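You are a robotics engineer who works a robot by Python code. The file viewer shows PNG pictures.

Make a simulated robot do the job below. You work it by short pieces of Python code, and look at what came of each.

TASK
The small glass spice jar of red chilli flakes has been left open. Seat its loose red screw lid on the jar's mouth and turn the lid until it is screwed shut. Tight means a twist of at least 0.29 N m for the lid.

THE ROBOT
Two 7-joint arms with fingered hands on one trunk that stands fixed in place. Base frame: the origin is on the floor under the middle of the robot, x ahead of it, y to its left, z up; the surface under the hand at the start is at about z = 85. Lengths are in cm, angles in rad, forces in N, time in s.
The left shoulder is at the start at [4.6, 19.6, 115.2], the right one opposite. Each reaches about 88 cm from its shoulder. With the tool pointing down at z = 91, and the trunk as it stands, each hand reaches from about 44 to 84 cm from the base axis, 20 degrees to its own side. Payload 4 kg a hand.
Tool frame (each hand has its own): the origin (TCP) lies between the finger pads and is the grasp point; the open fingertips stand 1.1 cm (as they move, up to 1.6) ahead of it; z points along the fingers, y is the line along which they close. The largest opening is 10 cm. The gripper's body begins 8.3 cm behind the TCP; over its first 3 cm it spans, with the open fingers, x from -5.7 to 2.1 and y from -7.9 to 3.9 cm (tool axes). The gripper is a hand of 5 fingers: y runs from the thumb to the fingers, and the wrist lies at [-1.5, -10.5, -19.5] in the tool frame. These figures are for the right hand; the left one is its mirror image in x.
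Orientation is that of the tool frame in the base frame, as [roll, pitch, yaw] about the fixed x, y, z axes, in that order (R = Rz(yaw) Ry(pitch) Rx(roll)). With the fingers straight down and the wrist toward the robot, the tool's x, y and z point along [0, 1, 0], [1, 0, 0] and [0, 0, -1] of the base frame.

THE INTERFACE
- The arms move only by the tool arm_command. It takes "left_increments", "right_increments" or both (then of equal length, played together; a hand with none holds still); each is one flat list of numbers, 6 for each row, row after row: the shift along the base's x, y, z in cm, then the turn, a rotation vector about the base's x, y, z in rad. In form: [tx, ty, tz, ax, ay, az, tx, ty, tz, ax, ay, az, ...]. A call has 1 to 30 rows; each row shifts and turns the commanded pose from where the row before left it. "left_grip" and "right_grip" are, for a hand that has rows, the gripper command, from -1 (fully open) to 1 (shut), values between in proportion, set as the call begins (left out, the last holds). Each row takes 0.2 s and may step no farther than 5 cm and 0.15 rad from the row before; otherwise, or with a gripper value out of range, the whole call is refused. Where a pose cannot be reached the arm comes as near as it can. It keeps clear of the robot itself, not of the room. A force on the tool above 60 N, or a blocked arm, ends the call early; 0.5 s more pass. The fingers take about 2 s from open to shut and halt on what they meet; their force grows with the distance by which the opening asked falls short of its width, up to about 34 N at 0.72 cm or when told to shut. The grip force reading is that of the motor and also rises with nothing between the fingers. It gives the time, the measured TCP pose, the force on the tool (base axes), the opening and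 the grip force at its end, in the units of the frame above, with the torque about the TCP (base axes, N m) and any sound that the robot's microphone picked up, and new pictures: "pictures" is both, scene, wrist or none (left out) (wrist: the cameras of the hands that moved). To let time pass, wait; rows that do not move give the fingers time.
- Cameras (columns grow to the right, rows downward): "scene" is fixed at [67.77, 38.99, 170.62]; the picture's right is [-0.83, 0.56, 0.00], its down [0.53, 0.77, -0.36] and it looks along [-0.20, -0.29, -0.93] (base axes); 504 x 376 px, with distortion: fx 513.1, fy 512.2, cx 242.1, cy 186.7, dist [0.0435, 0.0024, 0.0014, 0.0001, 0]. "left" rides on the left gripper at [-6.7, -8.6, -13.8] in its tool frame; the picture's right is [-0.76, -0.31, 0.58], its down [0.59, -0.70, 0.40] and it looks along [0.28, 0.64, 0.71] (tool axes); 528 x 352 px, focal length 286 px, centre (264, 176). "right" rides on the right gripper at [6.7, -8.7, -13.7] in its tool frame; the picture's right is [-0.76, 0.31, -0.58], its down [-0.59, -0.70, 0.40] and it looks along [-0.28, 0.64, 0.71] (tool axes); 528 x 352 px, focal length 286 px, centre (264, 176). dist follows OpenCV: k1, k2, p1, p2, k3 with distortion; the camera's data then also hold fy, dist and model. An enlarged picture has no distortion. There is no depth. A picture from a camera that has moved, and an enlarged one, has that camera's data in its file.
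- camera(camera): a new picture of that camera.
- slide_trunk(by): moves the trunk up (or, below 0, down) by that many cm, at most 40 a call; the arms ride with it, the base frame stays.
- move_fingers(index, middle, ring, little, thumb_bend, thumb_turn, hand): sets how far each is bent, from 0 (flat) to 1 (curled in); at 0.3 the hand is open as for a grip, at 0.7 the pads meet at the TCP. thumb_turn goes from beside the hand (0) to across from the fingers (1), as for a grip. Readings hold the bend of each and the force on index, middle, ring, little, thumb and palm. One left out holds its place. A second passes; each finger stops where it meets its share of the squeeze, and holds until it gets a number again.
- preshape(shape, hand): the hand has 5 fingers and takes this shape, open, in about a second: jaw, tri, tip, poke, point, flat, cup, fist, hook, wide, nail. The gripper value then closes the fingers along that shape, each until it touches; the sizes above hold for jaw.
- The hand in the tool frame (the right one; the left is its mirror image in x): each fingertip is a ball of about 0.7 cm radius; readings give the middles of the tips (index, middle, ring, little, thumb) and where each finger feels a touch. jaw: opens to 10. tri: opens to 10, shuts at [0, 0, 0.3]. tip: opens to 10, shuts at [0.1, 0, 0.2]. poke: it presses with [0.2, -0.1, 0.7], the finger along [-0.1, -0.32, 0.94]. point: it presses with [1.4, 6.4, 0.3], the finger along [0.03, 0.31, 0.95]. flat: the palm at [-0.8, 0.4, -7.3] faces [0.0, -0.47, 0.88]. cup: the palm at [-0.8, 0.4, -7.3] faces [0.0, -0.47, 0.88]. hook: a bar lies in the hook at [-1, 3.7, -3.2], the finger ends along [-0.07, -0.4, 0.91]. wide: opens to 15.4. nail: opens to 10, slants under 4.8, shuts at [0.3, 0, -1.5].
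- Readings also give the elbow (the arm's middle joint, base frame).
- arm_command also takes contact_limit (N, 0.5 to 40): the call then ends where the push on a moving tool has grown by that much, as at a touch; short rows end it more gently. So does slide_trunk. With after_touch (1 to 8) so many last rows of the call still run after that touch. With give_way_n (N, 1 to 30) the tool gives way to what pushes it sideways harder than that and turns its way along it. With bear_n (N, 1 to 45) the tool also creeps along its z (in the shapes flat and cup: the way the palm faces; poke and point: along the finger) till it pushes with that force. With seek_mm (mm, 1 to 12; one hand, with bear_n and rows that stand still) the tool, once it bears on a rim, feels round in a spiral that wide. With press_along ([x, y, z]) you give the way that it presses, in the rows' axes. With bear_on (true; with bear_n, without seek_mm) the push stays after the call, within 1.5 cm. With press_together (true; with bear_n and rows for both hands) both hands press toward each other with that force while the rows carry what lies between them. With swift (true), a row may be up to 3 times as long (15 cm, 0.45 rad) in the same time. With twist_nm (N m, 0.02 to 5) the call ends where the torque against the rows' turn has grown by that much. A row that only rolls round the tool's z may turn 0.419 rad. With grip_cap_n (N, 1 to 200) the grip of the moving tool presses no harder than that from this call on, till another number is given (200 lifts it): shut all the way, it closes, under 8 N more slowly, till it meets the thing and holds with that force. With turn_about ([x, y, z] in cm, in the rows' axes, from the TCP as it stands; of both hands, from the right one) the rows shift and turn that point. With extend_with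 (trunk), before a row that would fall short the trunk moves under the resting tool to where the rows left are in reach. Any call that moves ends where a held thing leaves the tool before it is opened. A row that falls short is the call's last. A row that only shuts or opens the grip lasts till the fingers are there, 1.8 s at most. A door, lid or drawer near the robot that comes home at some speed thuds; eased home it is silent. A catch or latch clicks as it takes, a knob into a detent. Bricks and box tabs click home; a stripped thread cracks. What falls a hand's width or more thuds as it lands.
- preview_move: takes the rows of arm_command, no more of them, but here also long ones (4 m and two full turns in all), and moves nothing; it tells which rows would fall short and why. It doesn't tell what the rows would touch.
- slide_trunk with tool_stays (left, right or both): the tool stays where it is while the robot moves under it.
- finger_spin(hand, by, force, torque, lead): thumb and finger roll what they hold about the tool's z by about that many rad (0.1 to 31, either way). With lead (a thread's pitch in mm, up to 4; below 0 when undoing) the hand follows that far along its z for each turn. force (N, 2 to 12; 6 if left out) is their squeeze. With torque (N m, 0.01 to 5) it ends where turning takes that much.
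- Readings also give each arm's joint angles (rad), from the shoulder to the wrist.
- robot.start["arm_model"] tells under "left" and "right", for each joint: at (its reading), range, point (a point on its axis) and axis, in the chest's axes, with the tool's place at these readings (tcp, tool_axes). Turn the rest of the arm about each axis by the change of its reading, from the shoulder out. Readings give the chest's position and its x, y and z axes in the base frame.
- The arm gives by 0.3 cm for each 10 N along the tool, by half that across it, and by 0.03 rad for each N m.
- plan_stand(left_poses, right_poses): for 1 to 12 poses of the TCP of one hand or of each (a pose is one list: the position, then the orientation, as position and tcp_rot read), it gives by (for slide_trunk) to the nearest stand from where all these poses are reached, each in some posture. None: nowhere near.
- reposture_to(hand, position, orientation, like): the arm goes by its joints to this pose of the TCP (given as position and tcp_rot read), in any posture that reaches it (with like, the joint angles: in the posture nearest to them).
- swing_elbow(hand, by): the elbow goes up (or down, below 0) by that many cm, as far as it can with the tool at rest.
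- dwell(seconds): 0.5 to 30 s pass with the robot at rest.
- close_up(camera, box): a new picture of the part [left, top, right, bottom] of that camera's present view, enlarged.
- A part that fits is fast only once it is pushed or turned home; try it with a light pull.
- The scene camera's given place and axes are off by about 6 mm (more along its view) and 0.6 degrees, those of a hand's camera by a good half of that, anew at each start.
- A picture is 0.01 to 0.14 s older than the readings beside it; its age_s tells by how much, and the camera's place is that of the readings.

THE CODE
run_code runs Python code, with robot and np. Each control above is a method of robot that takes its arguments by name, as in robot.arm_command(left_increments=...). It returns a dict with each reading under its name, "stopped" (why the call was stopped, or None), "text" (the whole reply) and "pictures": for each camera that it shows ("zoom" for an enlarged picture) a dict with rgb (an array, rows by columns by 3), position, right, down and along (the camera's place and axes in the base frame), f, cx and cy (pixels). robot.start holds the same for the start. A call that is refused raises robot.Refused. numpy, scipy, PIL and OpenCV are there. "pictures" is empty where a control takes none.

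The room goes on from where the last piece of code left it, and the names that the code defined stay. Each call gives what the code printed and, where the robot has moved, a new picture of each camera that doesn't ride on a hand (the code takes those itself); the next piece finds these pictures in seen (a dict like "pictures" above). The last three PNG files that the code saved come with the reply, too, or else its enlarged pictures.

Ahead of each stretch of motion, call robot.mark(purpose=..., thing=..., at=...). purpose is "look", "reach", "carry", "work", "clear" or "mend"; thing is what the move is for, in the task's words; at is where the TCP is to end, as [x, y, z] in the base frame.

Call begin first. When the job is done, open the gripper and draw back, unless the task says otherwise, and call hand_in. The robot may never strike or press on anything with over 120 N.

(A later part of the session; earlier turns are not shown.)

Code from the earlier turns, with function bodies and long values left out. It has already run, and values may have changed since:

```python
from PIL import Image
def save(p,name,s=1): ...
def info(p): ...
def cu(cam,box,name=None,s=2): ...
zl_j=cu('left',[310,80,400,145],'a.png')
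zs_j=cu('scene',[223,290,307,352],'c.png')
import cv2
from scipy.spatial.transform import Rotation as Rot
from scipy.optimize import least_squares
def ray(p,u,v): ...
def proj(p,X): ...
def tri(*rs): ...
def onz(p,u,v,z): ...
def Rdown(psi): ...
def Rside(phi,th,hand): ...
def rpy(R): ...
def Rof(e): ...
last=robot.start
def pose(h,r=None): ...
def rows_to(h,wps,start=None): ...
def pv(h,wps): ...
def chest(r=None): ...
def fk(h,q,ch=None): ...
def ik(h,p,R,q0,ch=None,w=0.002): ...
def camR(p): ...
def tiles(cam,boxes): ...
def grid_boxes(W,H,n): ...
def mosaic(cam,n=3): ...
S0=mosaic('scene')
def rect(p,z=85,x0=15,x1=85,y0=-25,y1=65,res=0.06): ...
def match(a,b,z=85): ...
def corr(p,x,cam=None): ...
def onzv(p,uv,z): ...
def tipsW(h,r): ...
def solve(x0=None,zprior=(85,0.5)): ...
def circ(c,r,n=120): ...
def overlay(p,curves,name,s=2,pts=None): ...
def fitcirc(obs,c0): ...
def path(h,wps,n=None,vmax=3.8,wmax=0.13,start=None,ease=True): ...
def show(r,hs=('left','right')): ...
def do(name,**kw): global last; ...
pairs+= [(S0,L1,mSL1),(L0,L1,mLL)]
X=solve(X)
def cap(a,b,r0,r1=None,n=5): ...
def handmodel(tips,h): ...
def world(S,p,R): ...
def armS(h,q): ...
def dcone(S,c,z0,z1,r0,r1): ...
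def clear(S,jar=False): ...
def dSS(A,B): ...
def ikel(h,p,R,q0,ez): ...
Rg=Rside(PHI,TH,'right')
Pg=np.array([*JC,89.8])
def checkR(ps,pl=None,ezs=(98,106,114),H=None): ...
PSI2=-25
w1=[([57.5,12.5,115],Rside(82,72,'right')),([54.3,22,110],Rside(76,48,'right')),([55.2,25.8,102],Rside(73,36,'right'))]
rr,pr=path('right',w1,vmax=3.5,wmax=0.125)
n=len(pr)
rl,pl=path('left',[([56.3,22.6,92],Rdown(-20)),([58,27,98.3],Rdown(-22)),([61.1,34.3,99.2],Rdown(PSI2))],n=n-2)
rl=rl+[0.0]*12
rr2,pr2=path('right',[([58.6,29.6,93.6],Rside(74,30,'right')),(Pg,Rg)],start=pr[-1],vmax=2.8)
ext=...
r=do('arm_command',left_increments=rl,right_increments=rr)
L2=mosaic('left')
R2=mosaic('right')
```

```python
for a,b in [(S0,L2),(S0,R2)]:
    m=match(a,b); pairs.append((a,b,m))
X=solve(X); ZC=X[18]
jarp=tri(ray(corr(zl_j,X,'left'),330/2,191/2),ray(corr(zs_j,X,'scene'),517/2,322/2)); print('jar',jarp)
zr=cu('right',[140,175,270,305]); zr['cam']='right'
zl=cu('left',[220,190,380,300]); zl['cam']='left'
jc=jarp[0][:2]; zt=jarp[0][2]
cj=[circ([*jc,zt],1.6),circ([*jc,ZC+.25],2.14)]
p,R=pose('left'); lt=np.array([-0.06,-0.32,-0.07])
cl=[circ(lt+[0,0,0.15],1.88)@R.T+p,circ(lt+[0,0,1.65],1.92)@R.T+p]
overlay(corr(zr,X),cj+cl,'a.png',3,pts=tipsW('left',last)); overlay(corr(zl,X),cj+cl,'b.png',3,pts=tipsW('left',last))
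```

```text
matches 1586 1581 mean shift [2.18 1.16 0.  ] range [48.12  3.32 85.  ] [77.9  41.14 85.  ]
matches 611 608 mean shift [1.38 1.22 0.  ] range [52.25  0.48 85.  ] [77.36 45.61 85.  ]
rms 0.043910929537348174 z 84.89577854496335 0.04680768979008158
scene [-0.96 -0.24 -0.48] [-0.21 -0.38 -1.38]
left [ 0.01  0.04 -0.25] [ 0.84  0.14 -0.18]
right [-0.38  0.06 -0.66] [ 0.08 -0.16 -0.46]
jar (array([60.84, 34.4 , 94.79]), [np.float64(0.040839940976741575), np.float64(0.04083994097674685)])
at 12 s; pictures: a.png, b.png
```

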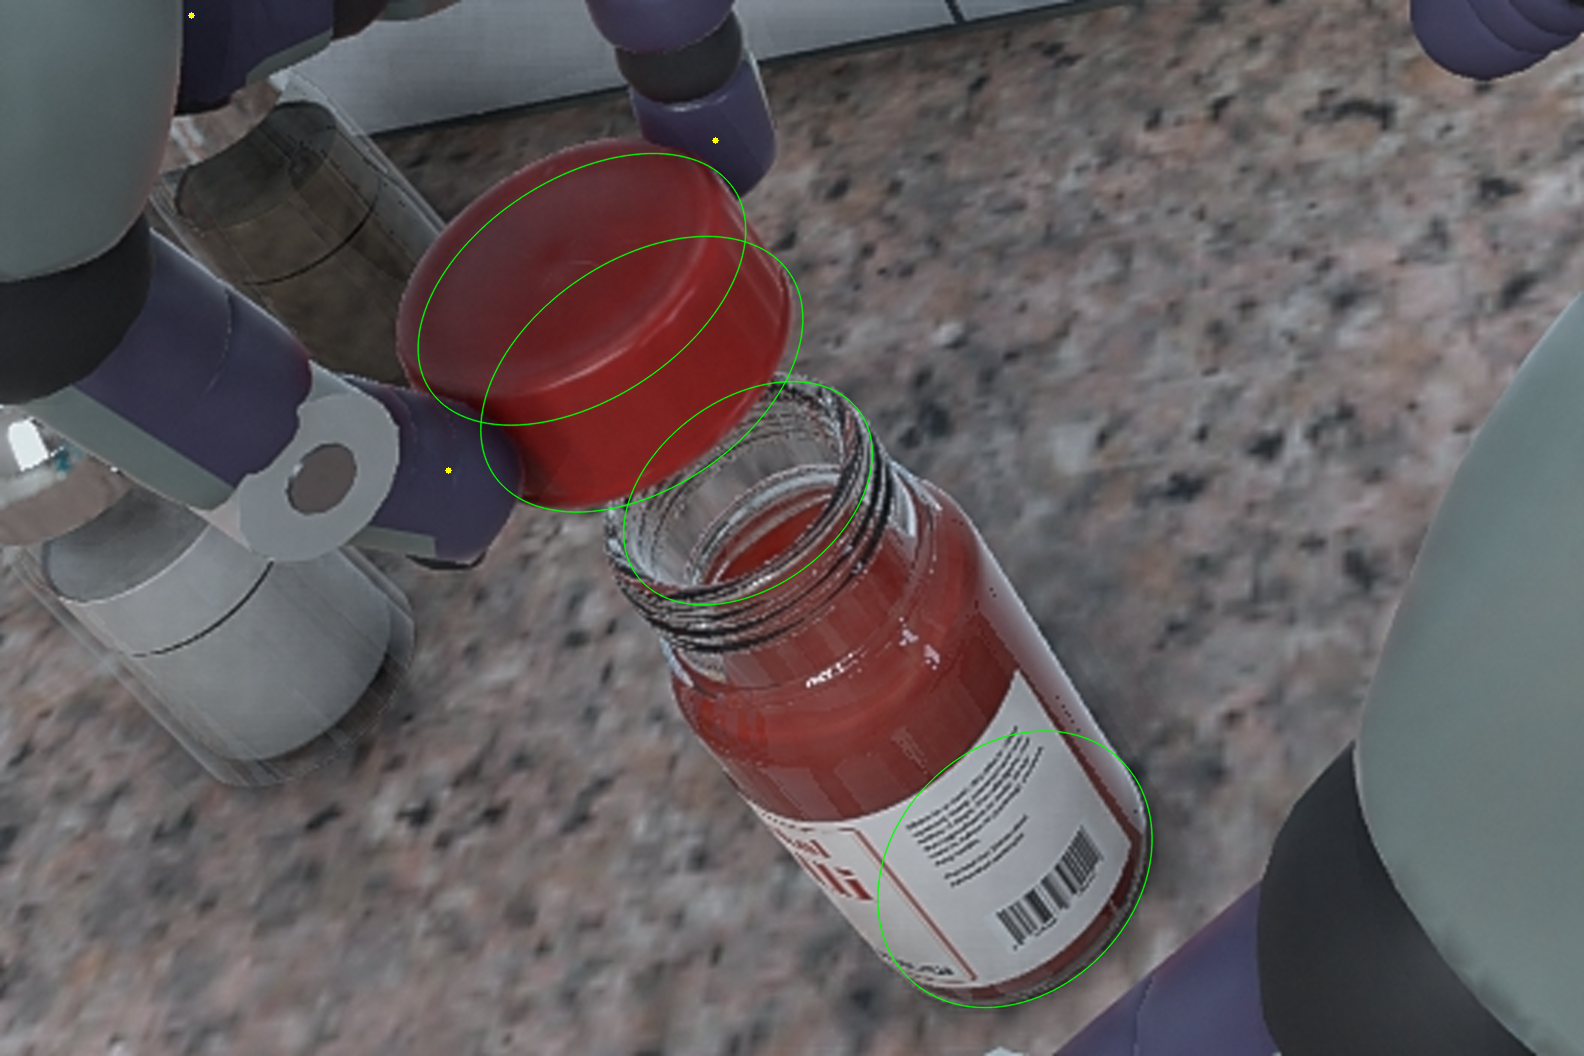

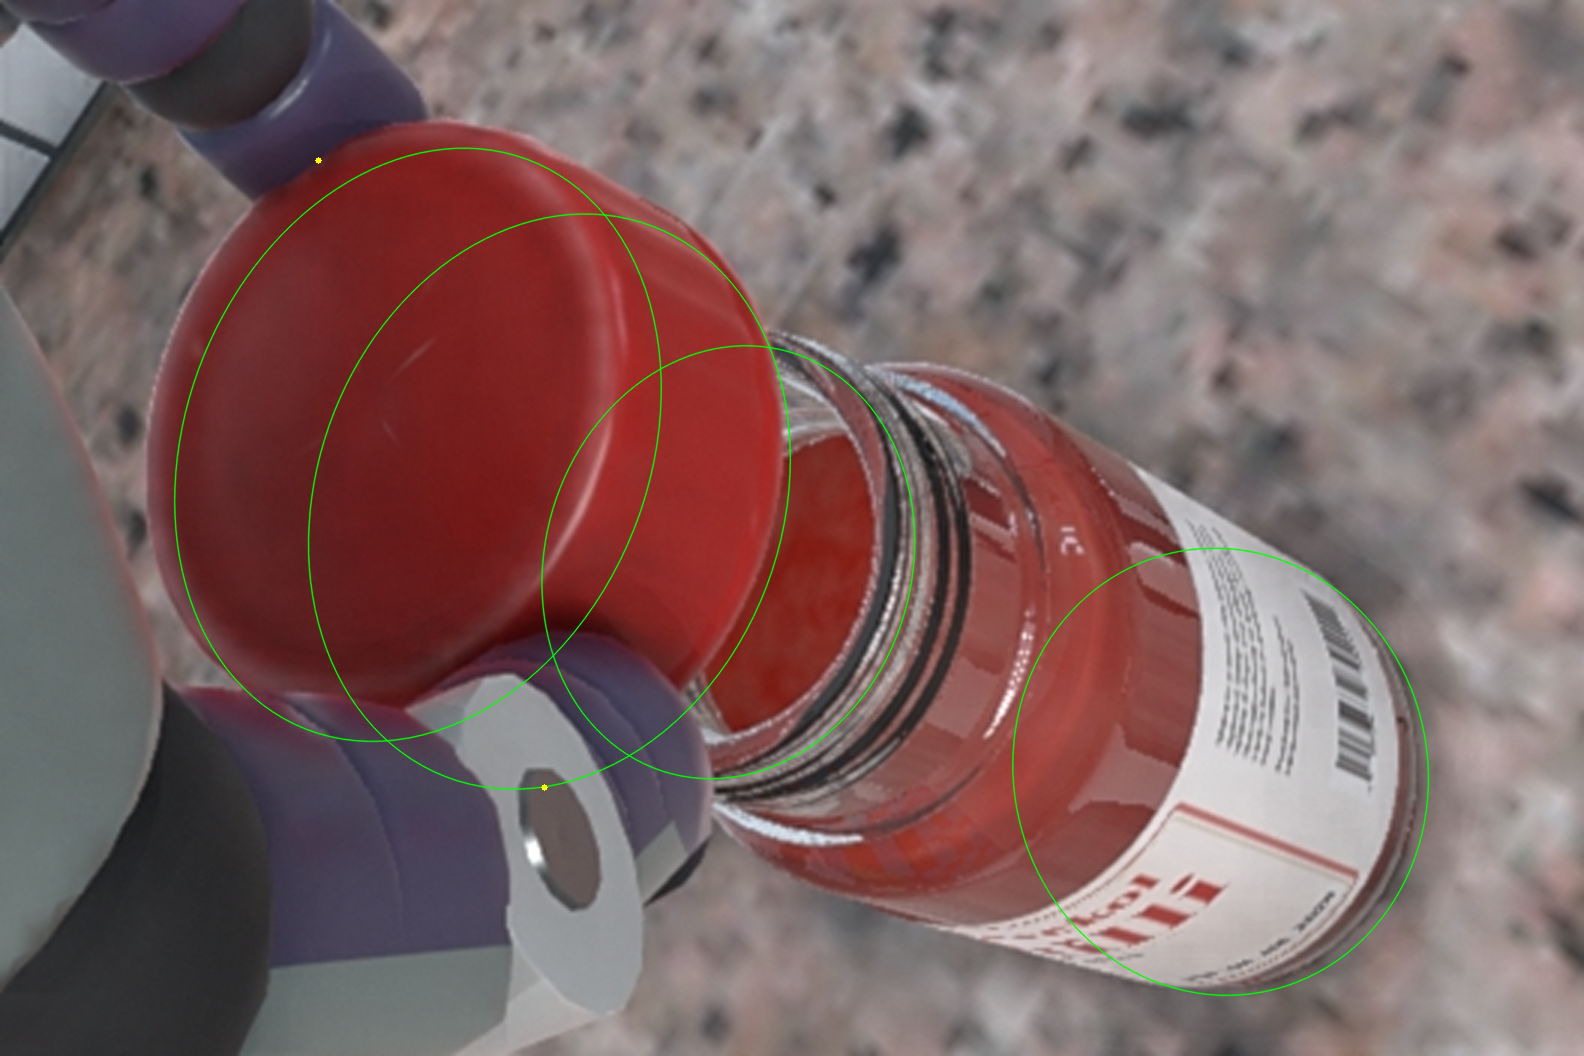

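```python
Pg=np.array([60.95,34.35,89.7])
rr2,pr2=path('right',[([58.7,29.6,93.6],Rside(74,30,'right')),(Pg,Rg)],vmax=2.6)
q=np.array(last['right_joint angles']); ok=True
for p,R in pr2:
    q,e=ik('right',p,R,q); c=clear(armS('right',q)); ok&=min(c.values())>1.5
    print(p,fk('right',q)[2][3],c)
t=robot.preview_move(right_increments=rr2)['text']; print(t)
if ok and t.startswith('every'):
    robot.mark(purpose='reach',thing='glass spice jar',at=list(Pg))
    r=do('arm_command',right_increments=rr2,right_grip=-0.55); show(r,['right'])
    print(clear(armS('right',r['right_joint angles'])))
    R3=mosaic('right'); L3=mosaic('left'); r3=r
    overlay(corr(R3,X),cj,'a.png',1,pts=tipsW('right',last)); overlay(corr(L3,X),cj,'b.png',1,pts=tipsW('right',last))
```

```text
[ 55.45  26.14 101.15] [ 36.76 -17.33 103.09] {'counter': 12.3, 'kettle': 6.6, 'bowl': 14.9, 'dish': 15.7}
[56.08 26.62 99.59] [ 36.38 -17.17 102.17] {'counter': 11.4, 'kettle': 5.7, 'bowl': 13.2, 'dish': 14.5}
[56.91 27.34 97.56] [ 35.87 -16.78 101.04] {'counter': 10.2, 'kettle': 4.6, 'bowl': 11.0, 'dish': 12.9}
[57.73 28.22 95.66] [ 35.33 -16.11 100.05] {'counter': 9.3, 'kettle': 3.8, 'bowl': 8.9, 'dish': 11.5}
[58.54 29.34 93.93] [ 34.79 -15.08  99.25] {'counter': 8.5, 'kettle': 3.4, 'bowl': 7.1, 'dish': 10.1}
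[59.33 30.75 92.41] [ 34.31 -13.57  98.85] {'counter': 8.1, 'kettle': 3.5, 'bowl': 5.5, 'dish': 9.0}
[60.1  32.4  91.07] [ 33.78 -11.67  98.73] {'counter': 7.7, 'kettle': 3.6, 'bowl': 4.2, 'dish': 8.1}
[60.68 33.72 90.13] [ 33.32 -10.03  98.78] {'counter': 7.4, 'kettle': 3.9, 'bowl': 3.4, 'dish': 7.4}
[60.95 34.35 89.7 ] [33.07 -9.21 98.85] {'counter': 7.2, 'kettle': 4.2, 'bowl': 3.1, 'dish': 7.0}
every row is in reach
right fingertips at the last pose, as now bent (base frame): [[66.3, 33.2, 90.5], [66.4, 32.7, 88.7], [58.1, 30.0, 89.5], [57.9, 29.0, 89.0], [55.4, 36.0, 89.6]]
t 14.1 stopped None
  right_position [60.84, 34.04, 89.77]
  right_tcp_rot [3.14, -1.087, 1.307]
  right_contact_force [0.3, 0.6, 0.3]
  right_moment [-0.01, 0.0, 0.01]
  right_grip_width 7.32
  right_grasp_force 0.0
  right_shape tri
  right_bend [0.4, 0.39, 0.94, 0.96, 0.39, 0.99]
  right_finger forces [0.0, 0.1, 0.0, 0.0, 0.0, 0.1]
  right_fingertips [[0.96, 4.54, 0.3], [-0.91, 4.51, 0.41], [-2.32, -1.75, -4.06], [-3.34, -1.52, -4.77], [-0.01, -4.58, 0.32]]
  right_joint angles [1.194, -0.197, -1.477, 1.093, 0.035, -0.737, 2.464]
  right_elbow [34.37, -9.95, 100.34]
["right joints allow a turn about the tool's z of: [1.047, -0.698]", 'chest position: [2.68, 0.13, 115.28]']
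{'counter': 8.2, 'kettle': 3.5, 'bowl': 3.0, 'dish': 8.5}
at 14 s; pictures: scene, a.png, b.png
```

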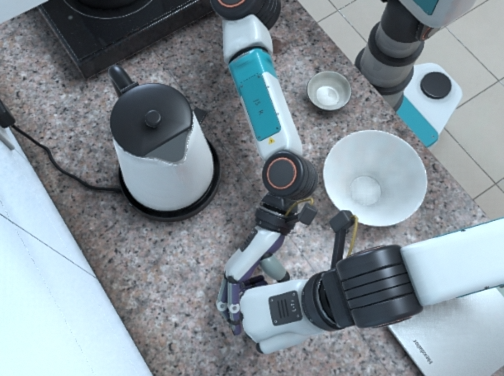

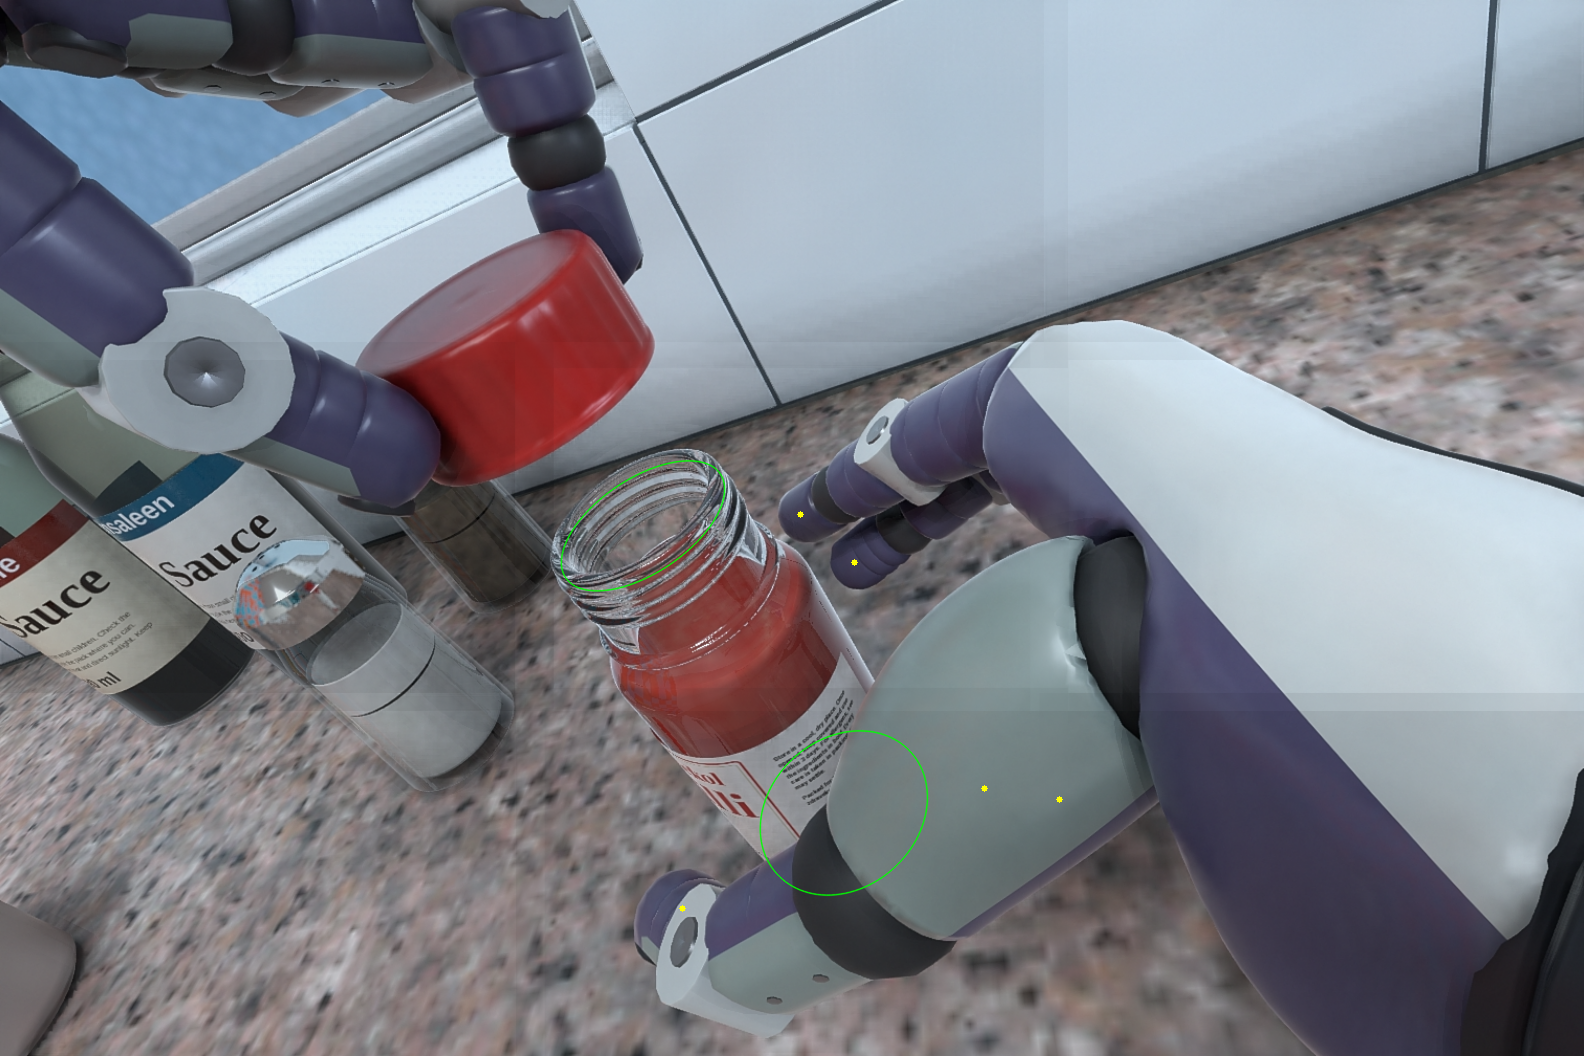

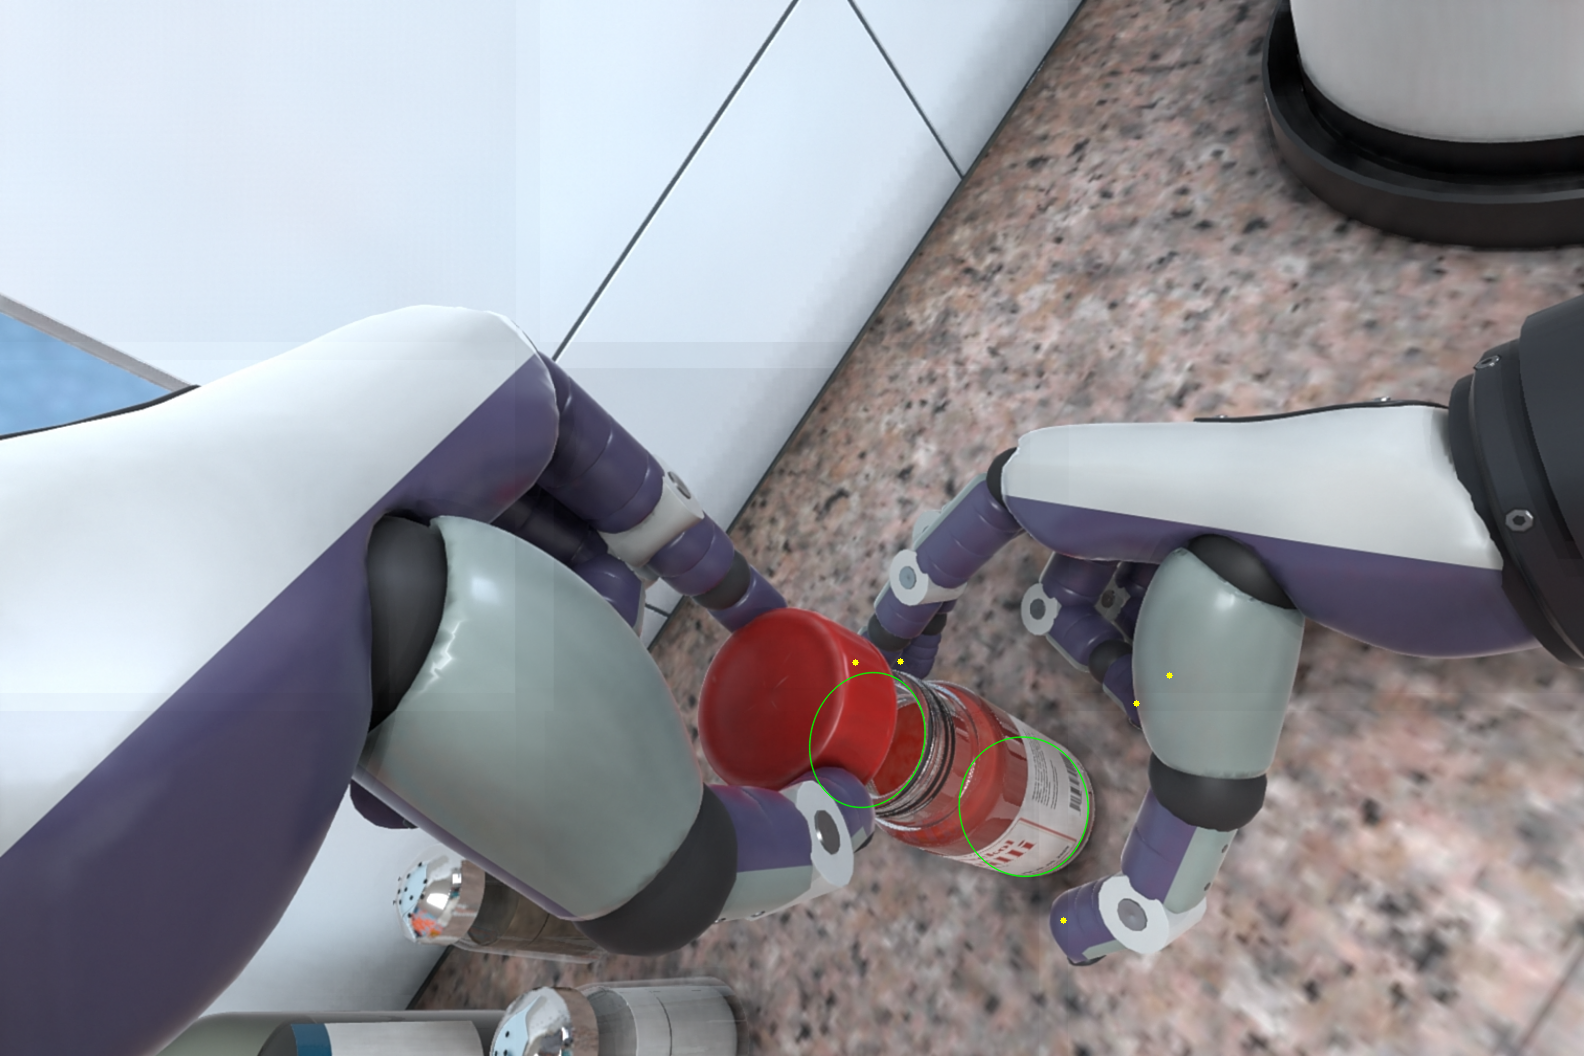

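```python
robot.mark(purpose='work',thing='glass spice jar (hold it still)',at=list(pose('right')[0]))
r=do('arm_command',right_increments=[0]*6,right_grip=1,grip_cap_n=7); show(r)
R4=mosaic('right'); L4=mosaic('left'); r4=r
def crop(p,b): return p['rgb'][b[1]:b[3],b[0]:b[2]]
Image.fromarray(np.hstack([crop(R3,[500,400,950,1000]),crop(R4,[500,400,950,1000])])).resize((1500,1000)).save('a.png')
Image.fromarray(np.hstack([crop(L3,[780,560,1230,1000]),crop(L4,[780,560,1230,1000])])).resize((1500,733)).save('b.png')
```

```text
t 16.4 stopped None
  left_position [60.89, 34.32, 99.13]
  left_tcp_rot [-3.135, -0.007, 1.138]
  left_contact_force [0.1, 0.4, 0.2]
  left_mean force [0.04, 0.06, 0.06]
  left_moment [0.0, 0.0, 0.01]
  left_grip_width 3.23
  left_grasp_force 10.4
  left_shape tip
  left_bend [0.58, 1.0, 1.0, 1.0, 0.55, 1.0]
  left_finger forces [9.2, 0.0, 0.0, 0.0, 9.3, 0.1]
  left_fingertips [[0.04, 2.1, 0.41], [0.84, -1.51, -4.95], [2.34, -1.97, -5.49], [3.15, -1.7, -6.22], [-0.03, -2.7, 0.31]]
  left_touch [[-0.1, 1.54, 0.25], None, None, None, [-0.1, -2.22, 0.3]]
  left_joint angles [-0.829, 2.135, 0.721, 1.536, 2.0, -0.686, -0.138]
  left_elbow [22.1, 47.56, 125.55]
  right_position [60.82, 34.06, 89.78]
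  right_tcp_rot [-3.139, -1.085, 1.303]
  right_contact_force [0.6, 0.4, -0.2]
  right_mean force [-0.03, 0.08, 0.2]
  right_moment [0.02, -0.03, -0.01]
  right_grip_width 3.71
  right_grasp_force 7.0
  right_shape tri
  right_bend [0.56, 0.57, 0.96, 0.99, 0.55, 1.0]
  right_finger forces [2.5, 4.0, 0.0, 0.1, 6.3, 0.1]
  right_fingertips [[0.88, 2.44, 0.38], [-0.89, 2.33, 0.41], [-2.35, -1.81, -4.63], [-3.19, -1.66, -5.42], [-0.01, -2.77, 0.31]]
  right_touch [[0.74, 1.95, 0.24], [-0.83, 1.88, 0.44], None, None, [0.18, -2.18, 0.42]]
  right_joint angles [1.194, -0.194, -1.475, 1.096, 0.037, -0.738, 2.463]
  right_elbow [34.08, -10.14, 100.76]
["right joints allow a turn about the tool's z of: [1.047, -0.698]", 'chest position: [2.68, 0.13, 115.27]']
at 17 s; pictures: scene, a.png, b.png
```

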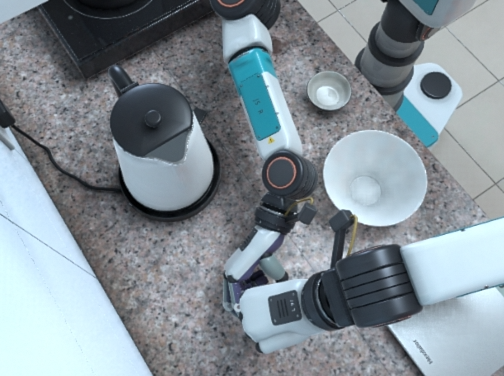

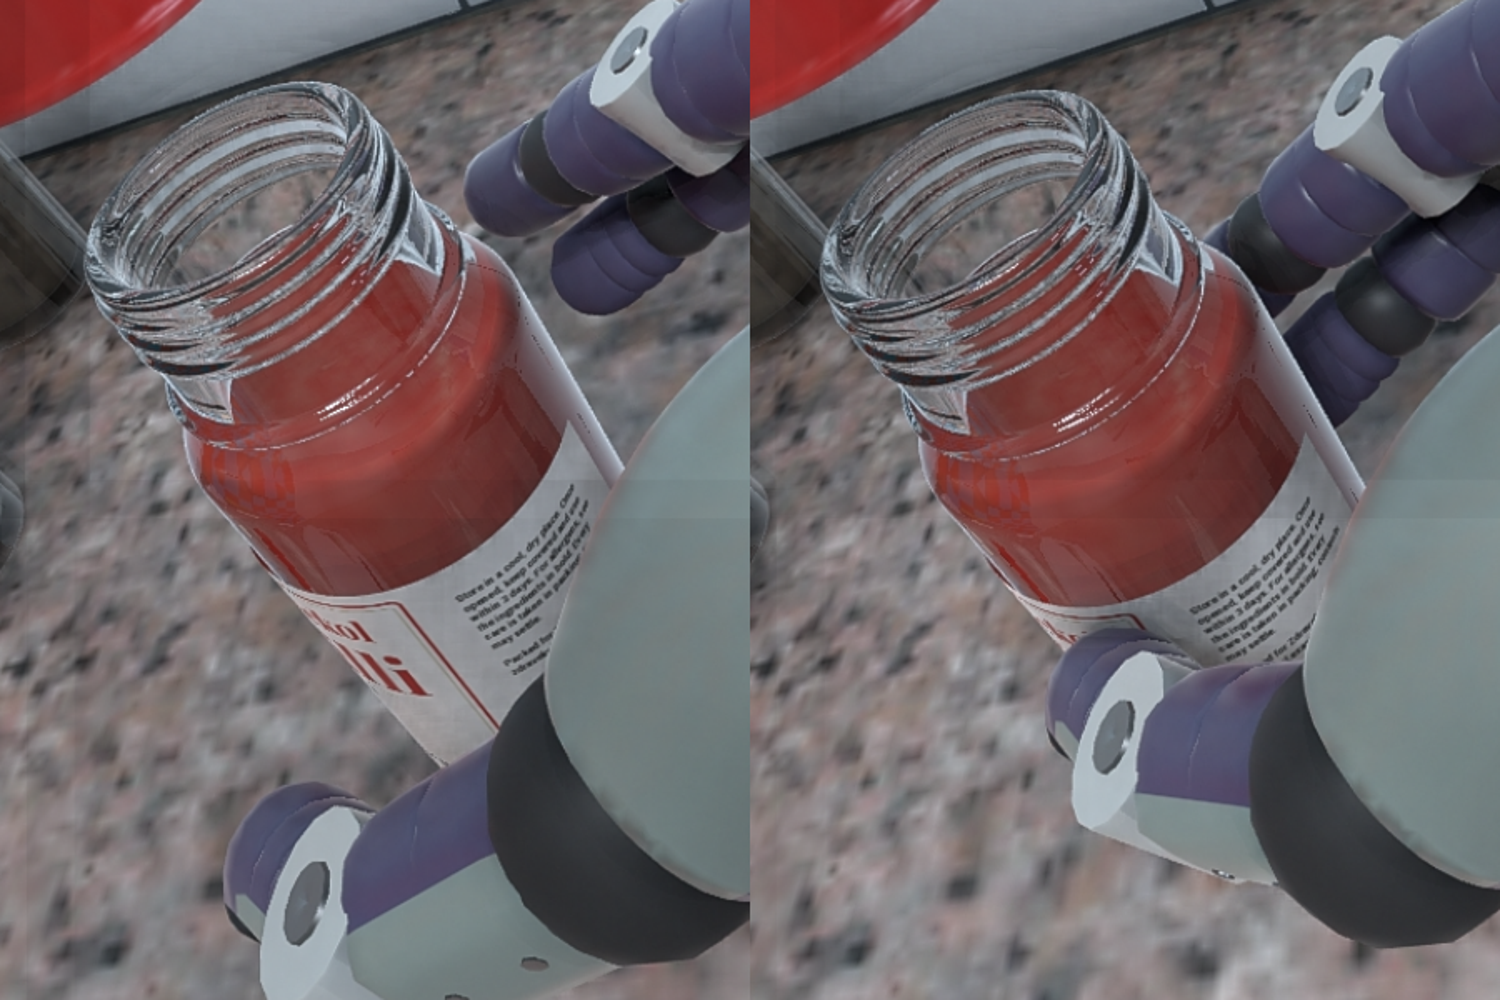

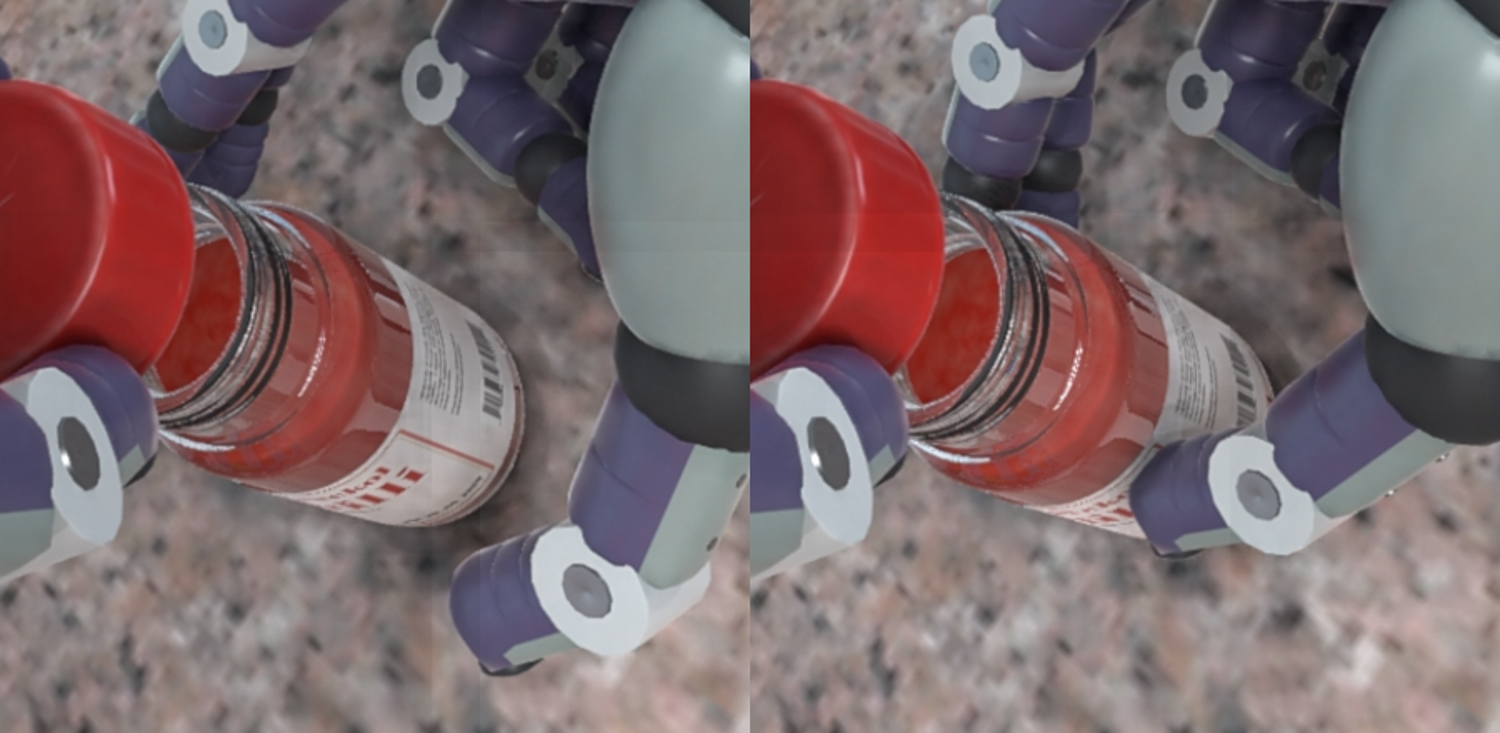

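```python
r=do('arm_command',right_increments=[0]*18,right_grip=1,grip_cap_n=28); show(r)
R5=mosaic('right'); L5=mosaic('left'); r5=r
Image.fromarray(np.hstack([crop(R4,[500,400,950,1000]),crop(R5,[500,400,950,1000])])).resize((1500,1000)).save('a.png')
Image.fromarray(np.hstack([crop(L4,[780,560,1230,1000]),crop(L5,[780,560,1230,1000])])).resize((1500,733)).save('b.png')
```

```text
t 17.7 stopped None
  left_position [60.89, 34.3, 99.14]
  left_tcp_rot [-3.135, -0.007, 1.138]
  left_contact_force [-0.3, 0.4, -0.1]
  left_mean force [0.05, 0.26, 0.03]
  left_moment [0.03, -0.01, -0.02]
  left_grip_width 3.21
  left_grasp_force 10.1
  left_shape tip
  left_bend [0.58, 1.0, 1.0, 1.0, 0.55, 1.0]
  left_finger forces [9.2, 0.0, 0.1, 0.0, 9.3, 0.0]
  left_fingertips [[0.04, 2.1, 0.41], [0.84, -1.51, -4.95], [2.34, -1.97, -5.49], [3.15, -1.7, -6.22], [-0.03, -2.7, 0.31]]
  left_touch [[-0.07, 1.61, 0.26], None, None, None, [0.04, -2.15, 0.21]]
  left_joint angles [-0.829, 2.135, 0.721, 1.536, 2.0, -0.686, -0.138]
  left_elbow [22.1, 47.56, 125.55]
  right_position [60.82, 34.05, 89.78]
  right_tcp_rot [-3.139, -1.085, 1.303]
  right_contact_force [-0.4, 0.7, 0.5]
  right_mean force [-0.04, 0.13, 0.03]
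  right_moment [-0.01, 0.02, -0.02]
  right_grip_width 2.97
  right_grasp_force 27.7
  right_shape tri
  right_bend [0.57, 0.58, 1.0, 1.0, 0.55, 1.0]
  right_finger forces [12.4, 15.7, 0.0, 0.0, 27.3, 0.0]
  right_fingertips [[0.9, 2.45, 0.37], [-0.68, 2.2, 0.43], [-2.32, -2.02, -5.45], [-3.17, -1.81, -6.29], [-0.03, -2.6, 0.24]]
  right_touch [[0.91, 1.97, 0.14], [-0.74, 1.89, 0.49], None, None, [0.11, -2.21, 0.34]]
  right_joint angles [1.194, -0.194, -1.475, 1.096, 0.038, -0.74, 2.461]
  right_elbow [34.08, -10.14, 100.76]
["right joints allow a turn about the tool's z of: [1.047, -0.698]", 'chest position: [2.68, 0.13, 115.27]']
at 18 s; pictures: scene, a.png, b.png
```

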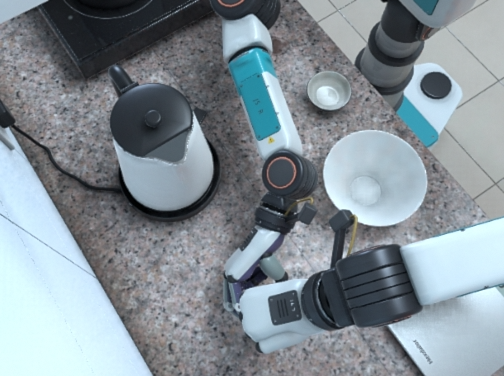

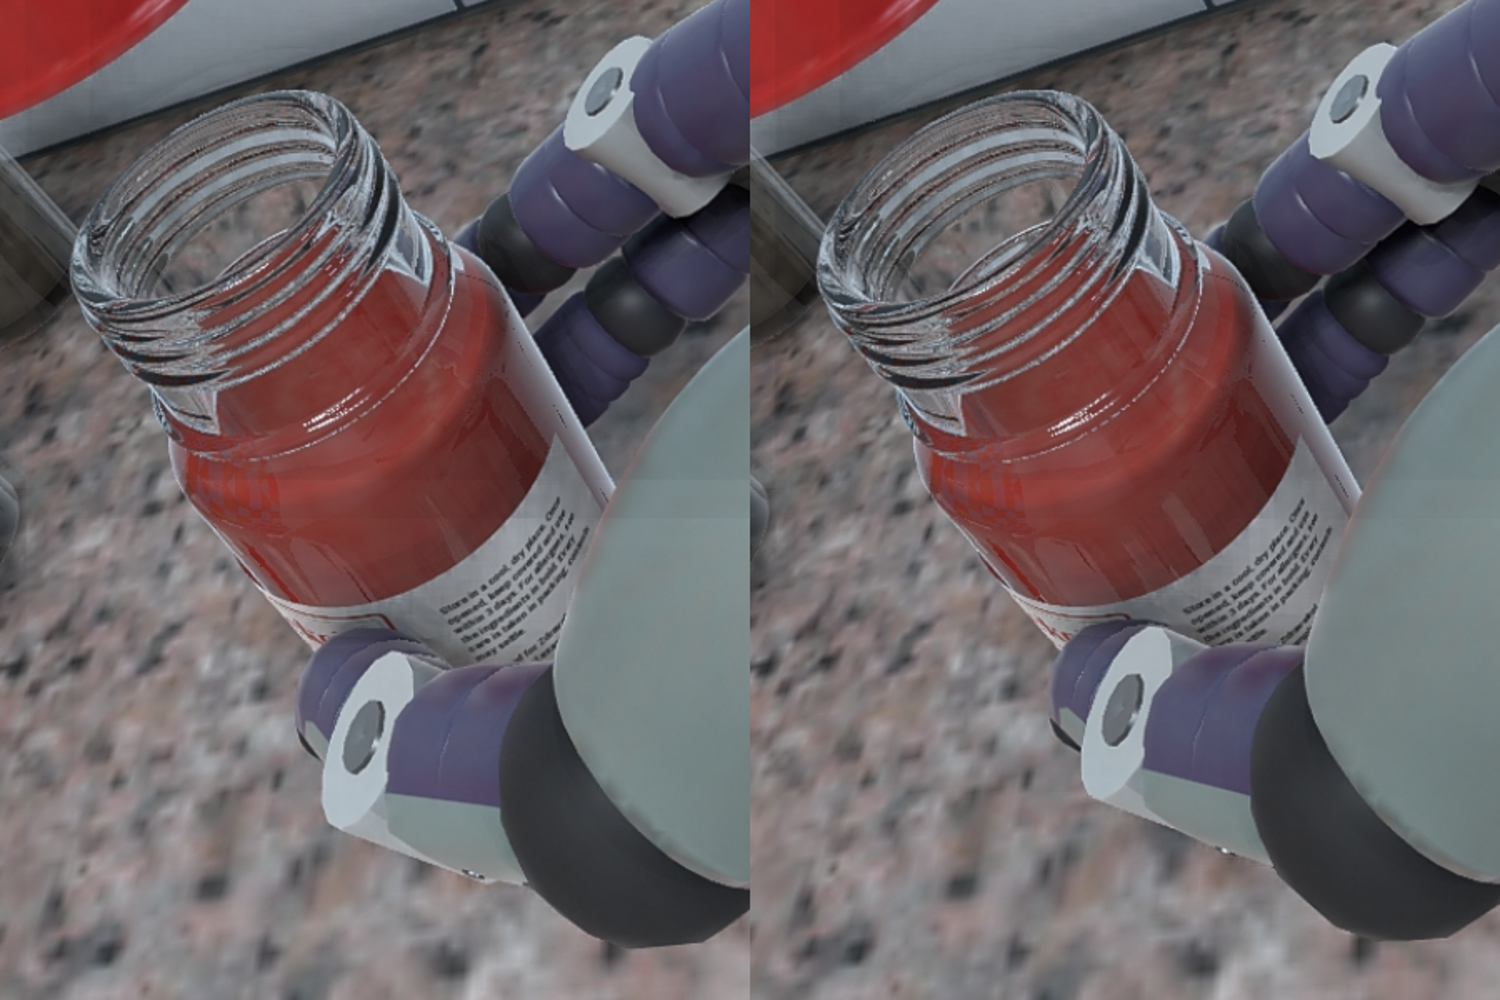

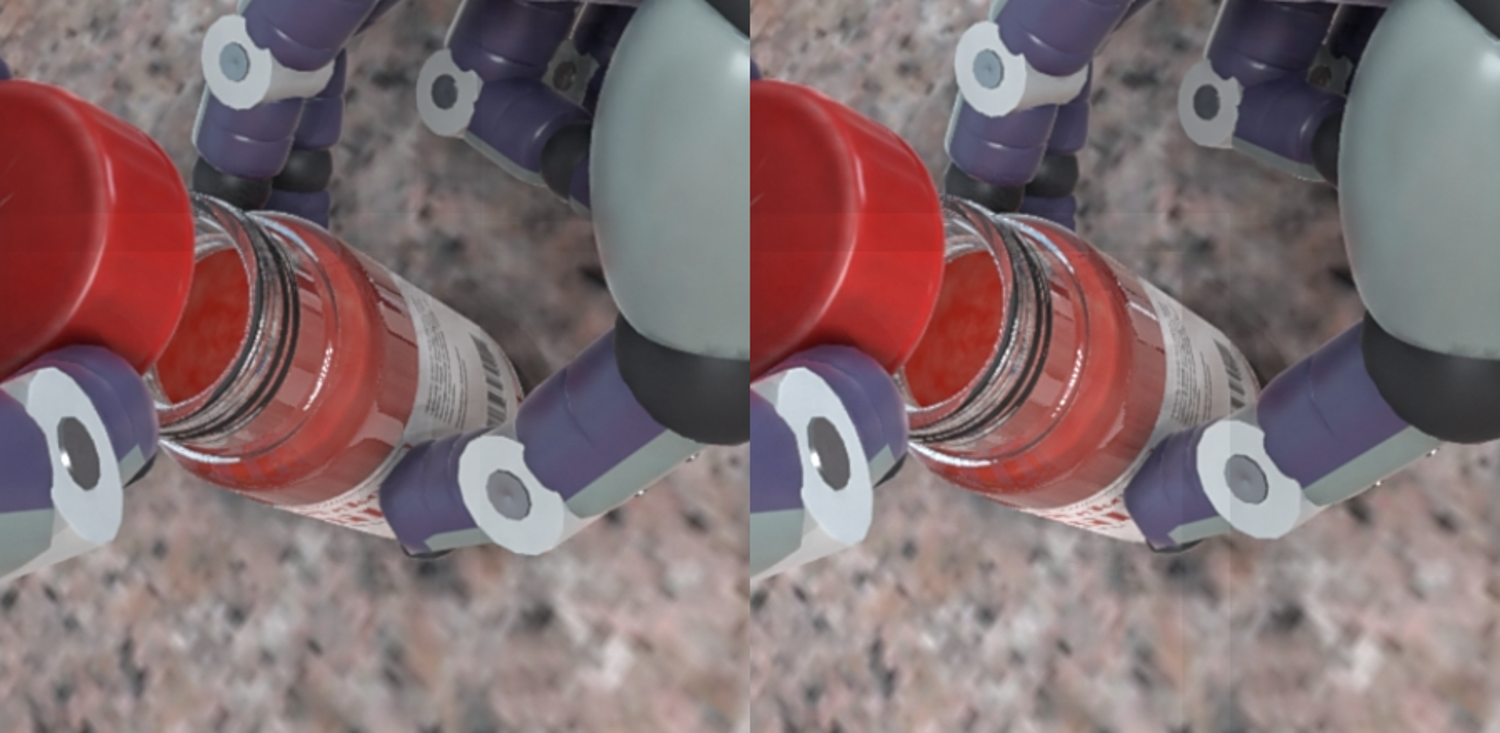

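```python
Sc=corr(S0,X)
def register(p):
    m=match(S0,p); P=onzv(Sc,m[0],ZC); pc=corr(p,X)
    def mk(d):
        q=dict(pc); C=camR(pc)@Rot.from_rotvec(d[:3]).as_matrix(); q['position']=pc['position']+d[3:]; q['right'],q['down'],q['along']=C.T; return q
    s=least_squares(lambda d:np.r_[(proj(mk(d),P)-m[1]).ravel(),d[:3]/0.005,d[3:]/0.15],np.zeros(6),loss='soft_l1',x_scale='jac')
    print('reg',np.degrees(s.x[:3]),s.x[3:],'rms px',np.sqrt(np.mean(s.fun[:-6]**2)))
    return mk(s.x)
def samecam(z,c):
    q=dict(z)
    for k in ['position','right','down','along']: q[k]=c[k]
    return q
R5c=register(R5); L5c=register(L5)
zr=samecam(cu('right',[100,65,310,265]),R5c); zl=samecam(cu('left',[225,195,375,300]),L5c)
def sub(p,b,s):
    q=dict(p); q['rgb']=cv2.resize(p['rgb'][b[1]:b[3],b[0]:b[2]],None,fx=s,fy=s,interpolation=cv2.INTER_CUBIC)
    q['f']=p['f']*s; q['cx']=(p['cx']-b[0]+.5)*s-.5; q['cy']=(p['cy']-b[1]+.5)*s-.5; return q
A=sub(R5c,[330,200,930,850],2); B=sub(L5c,[670,580,1120,900],3)
save(A,'a.png'); save(B,'b.png')
```

```text
matches 360 360 mean shift [1.35 1.28 0.  ] range [55.11 11.64 85.  ] [77.78 44.3  85.  ]
reg [ 0.01 -0.39  0.42] [-0.09 -0.25 -0.14] rms px 0.40204268885787464
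matches 1332 1327 mean shift [2.23 1.22 0.  ] range [48.12  2.35 85.  ] [77.9  41.14 85.  ]
reg [ 0.06  0.24 -0.08] [ 0.09  0.05 -0.07] rms px 0.32701346567781536
at 18 s; pictures: a.png, b.png
```

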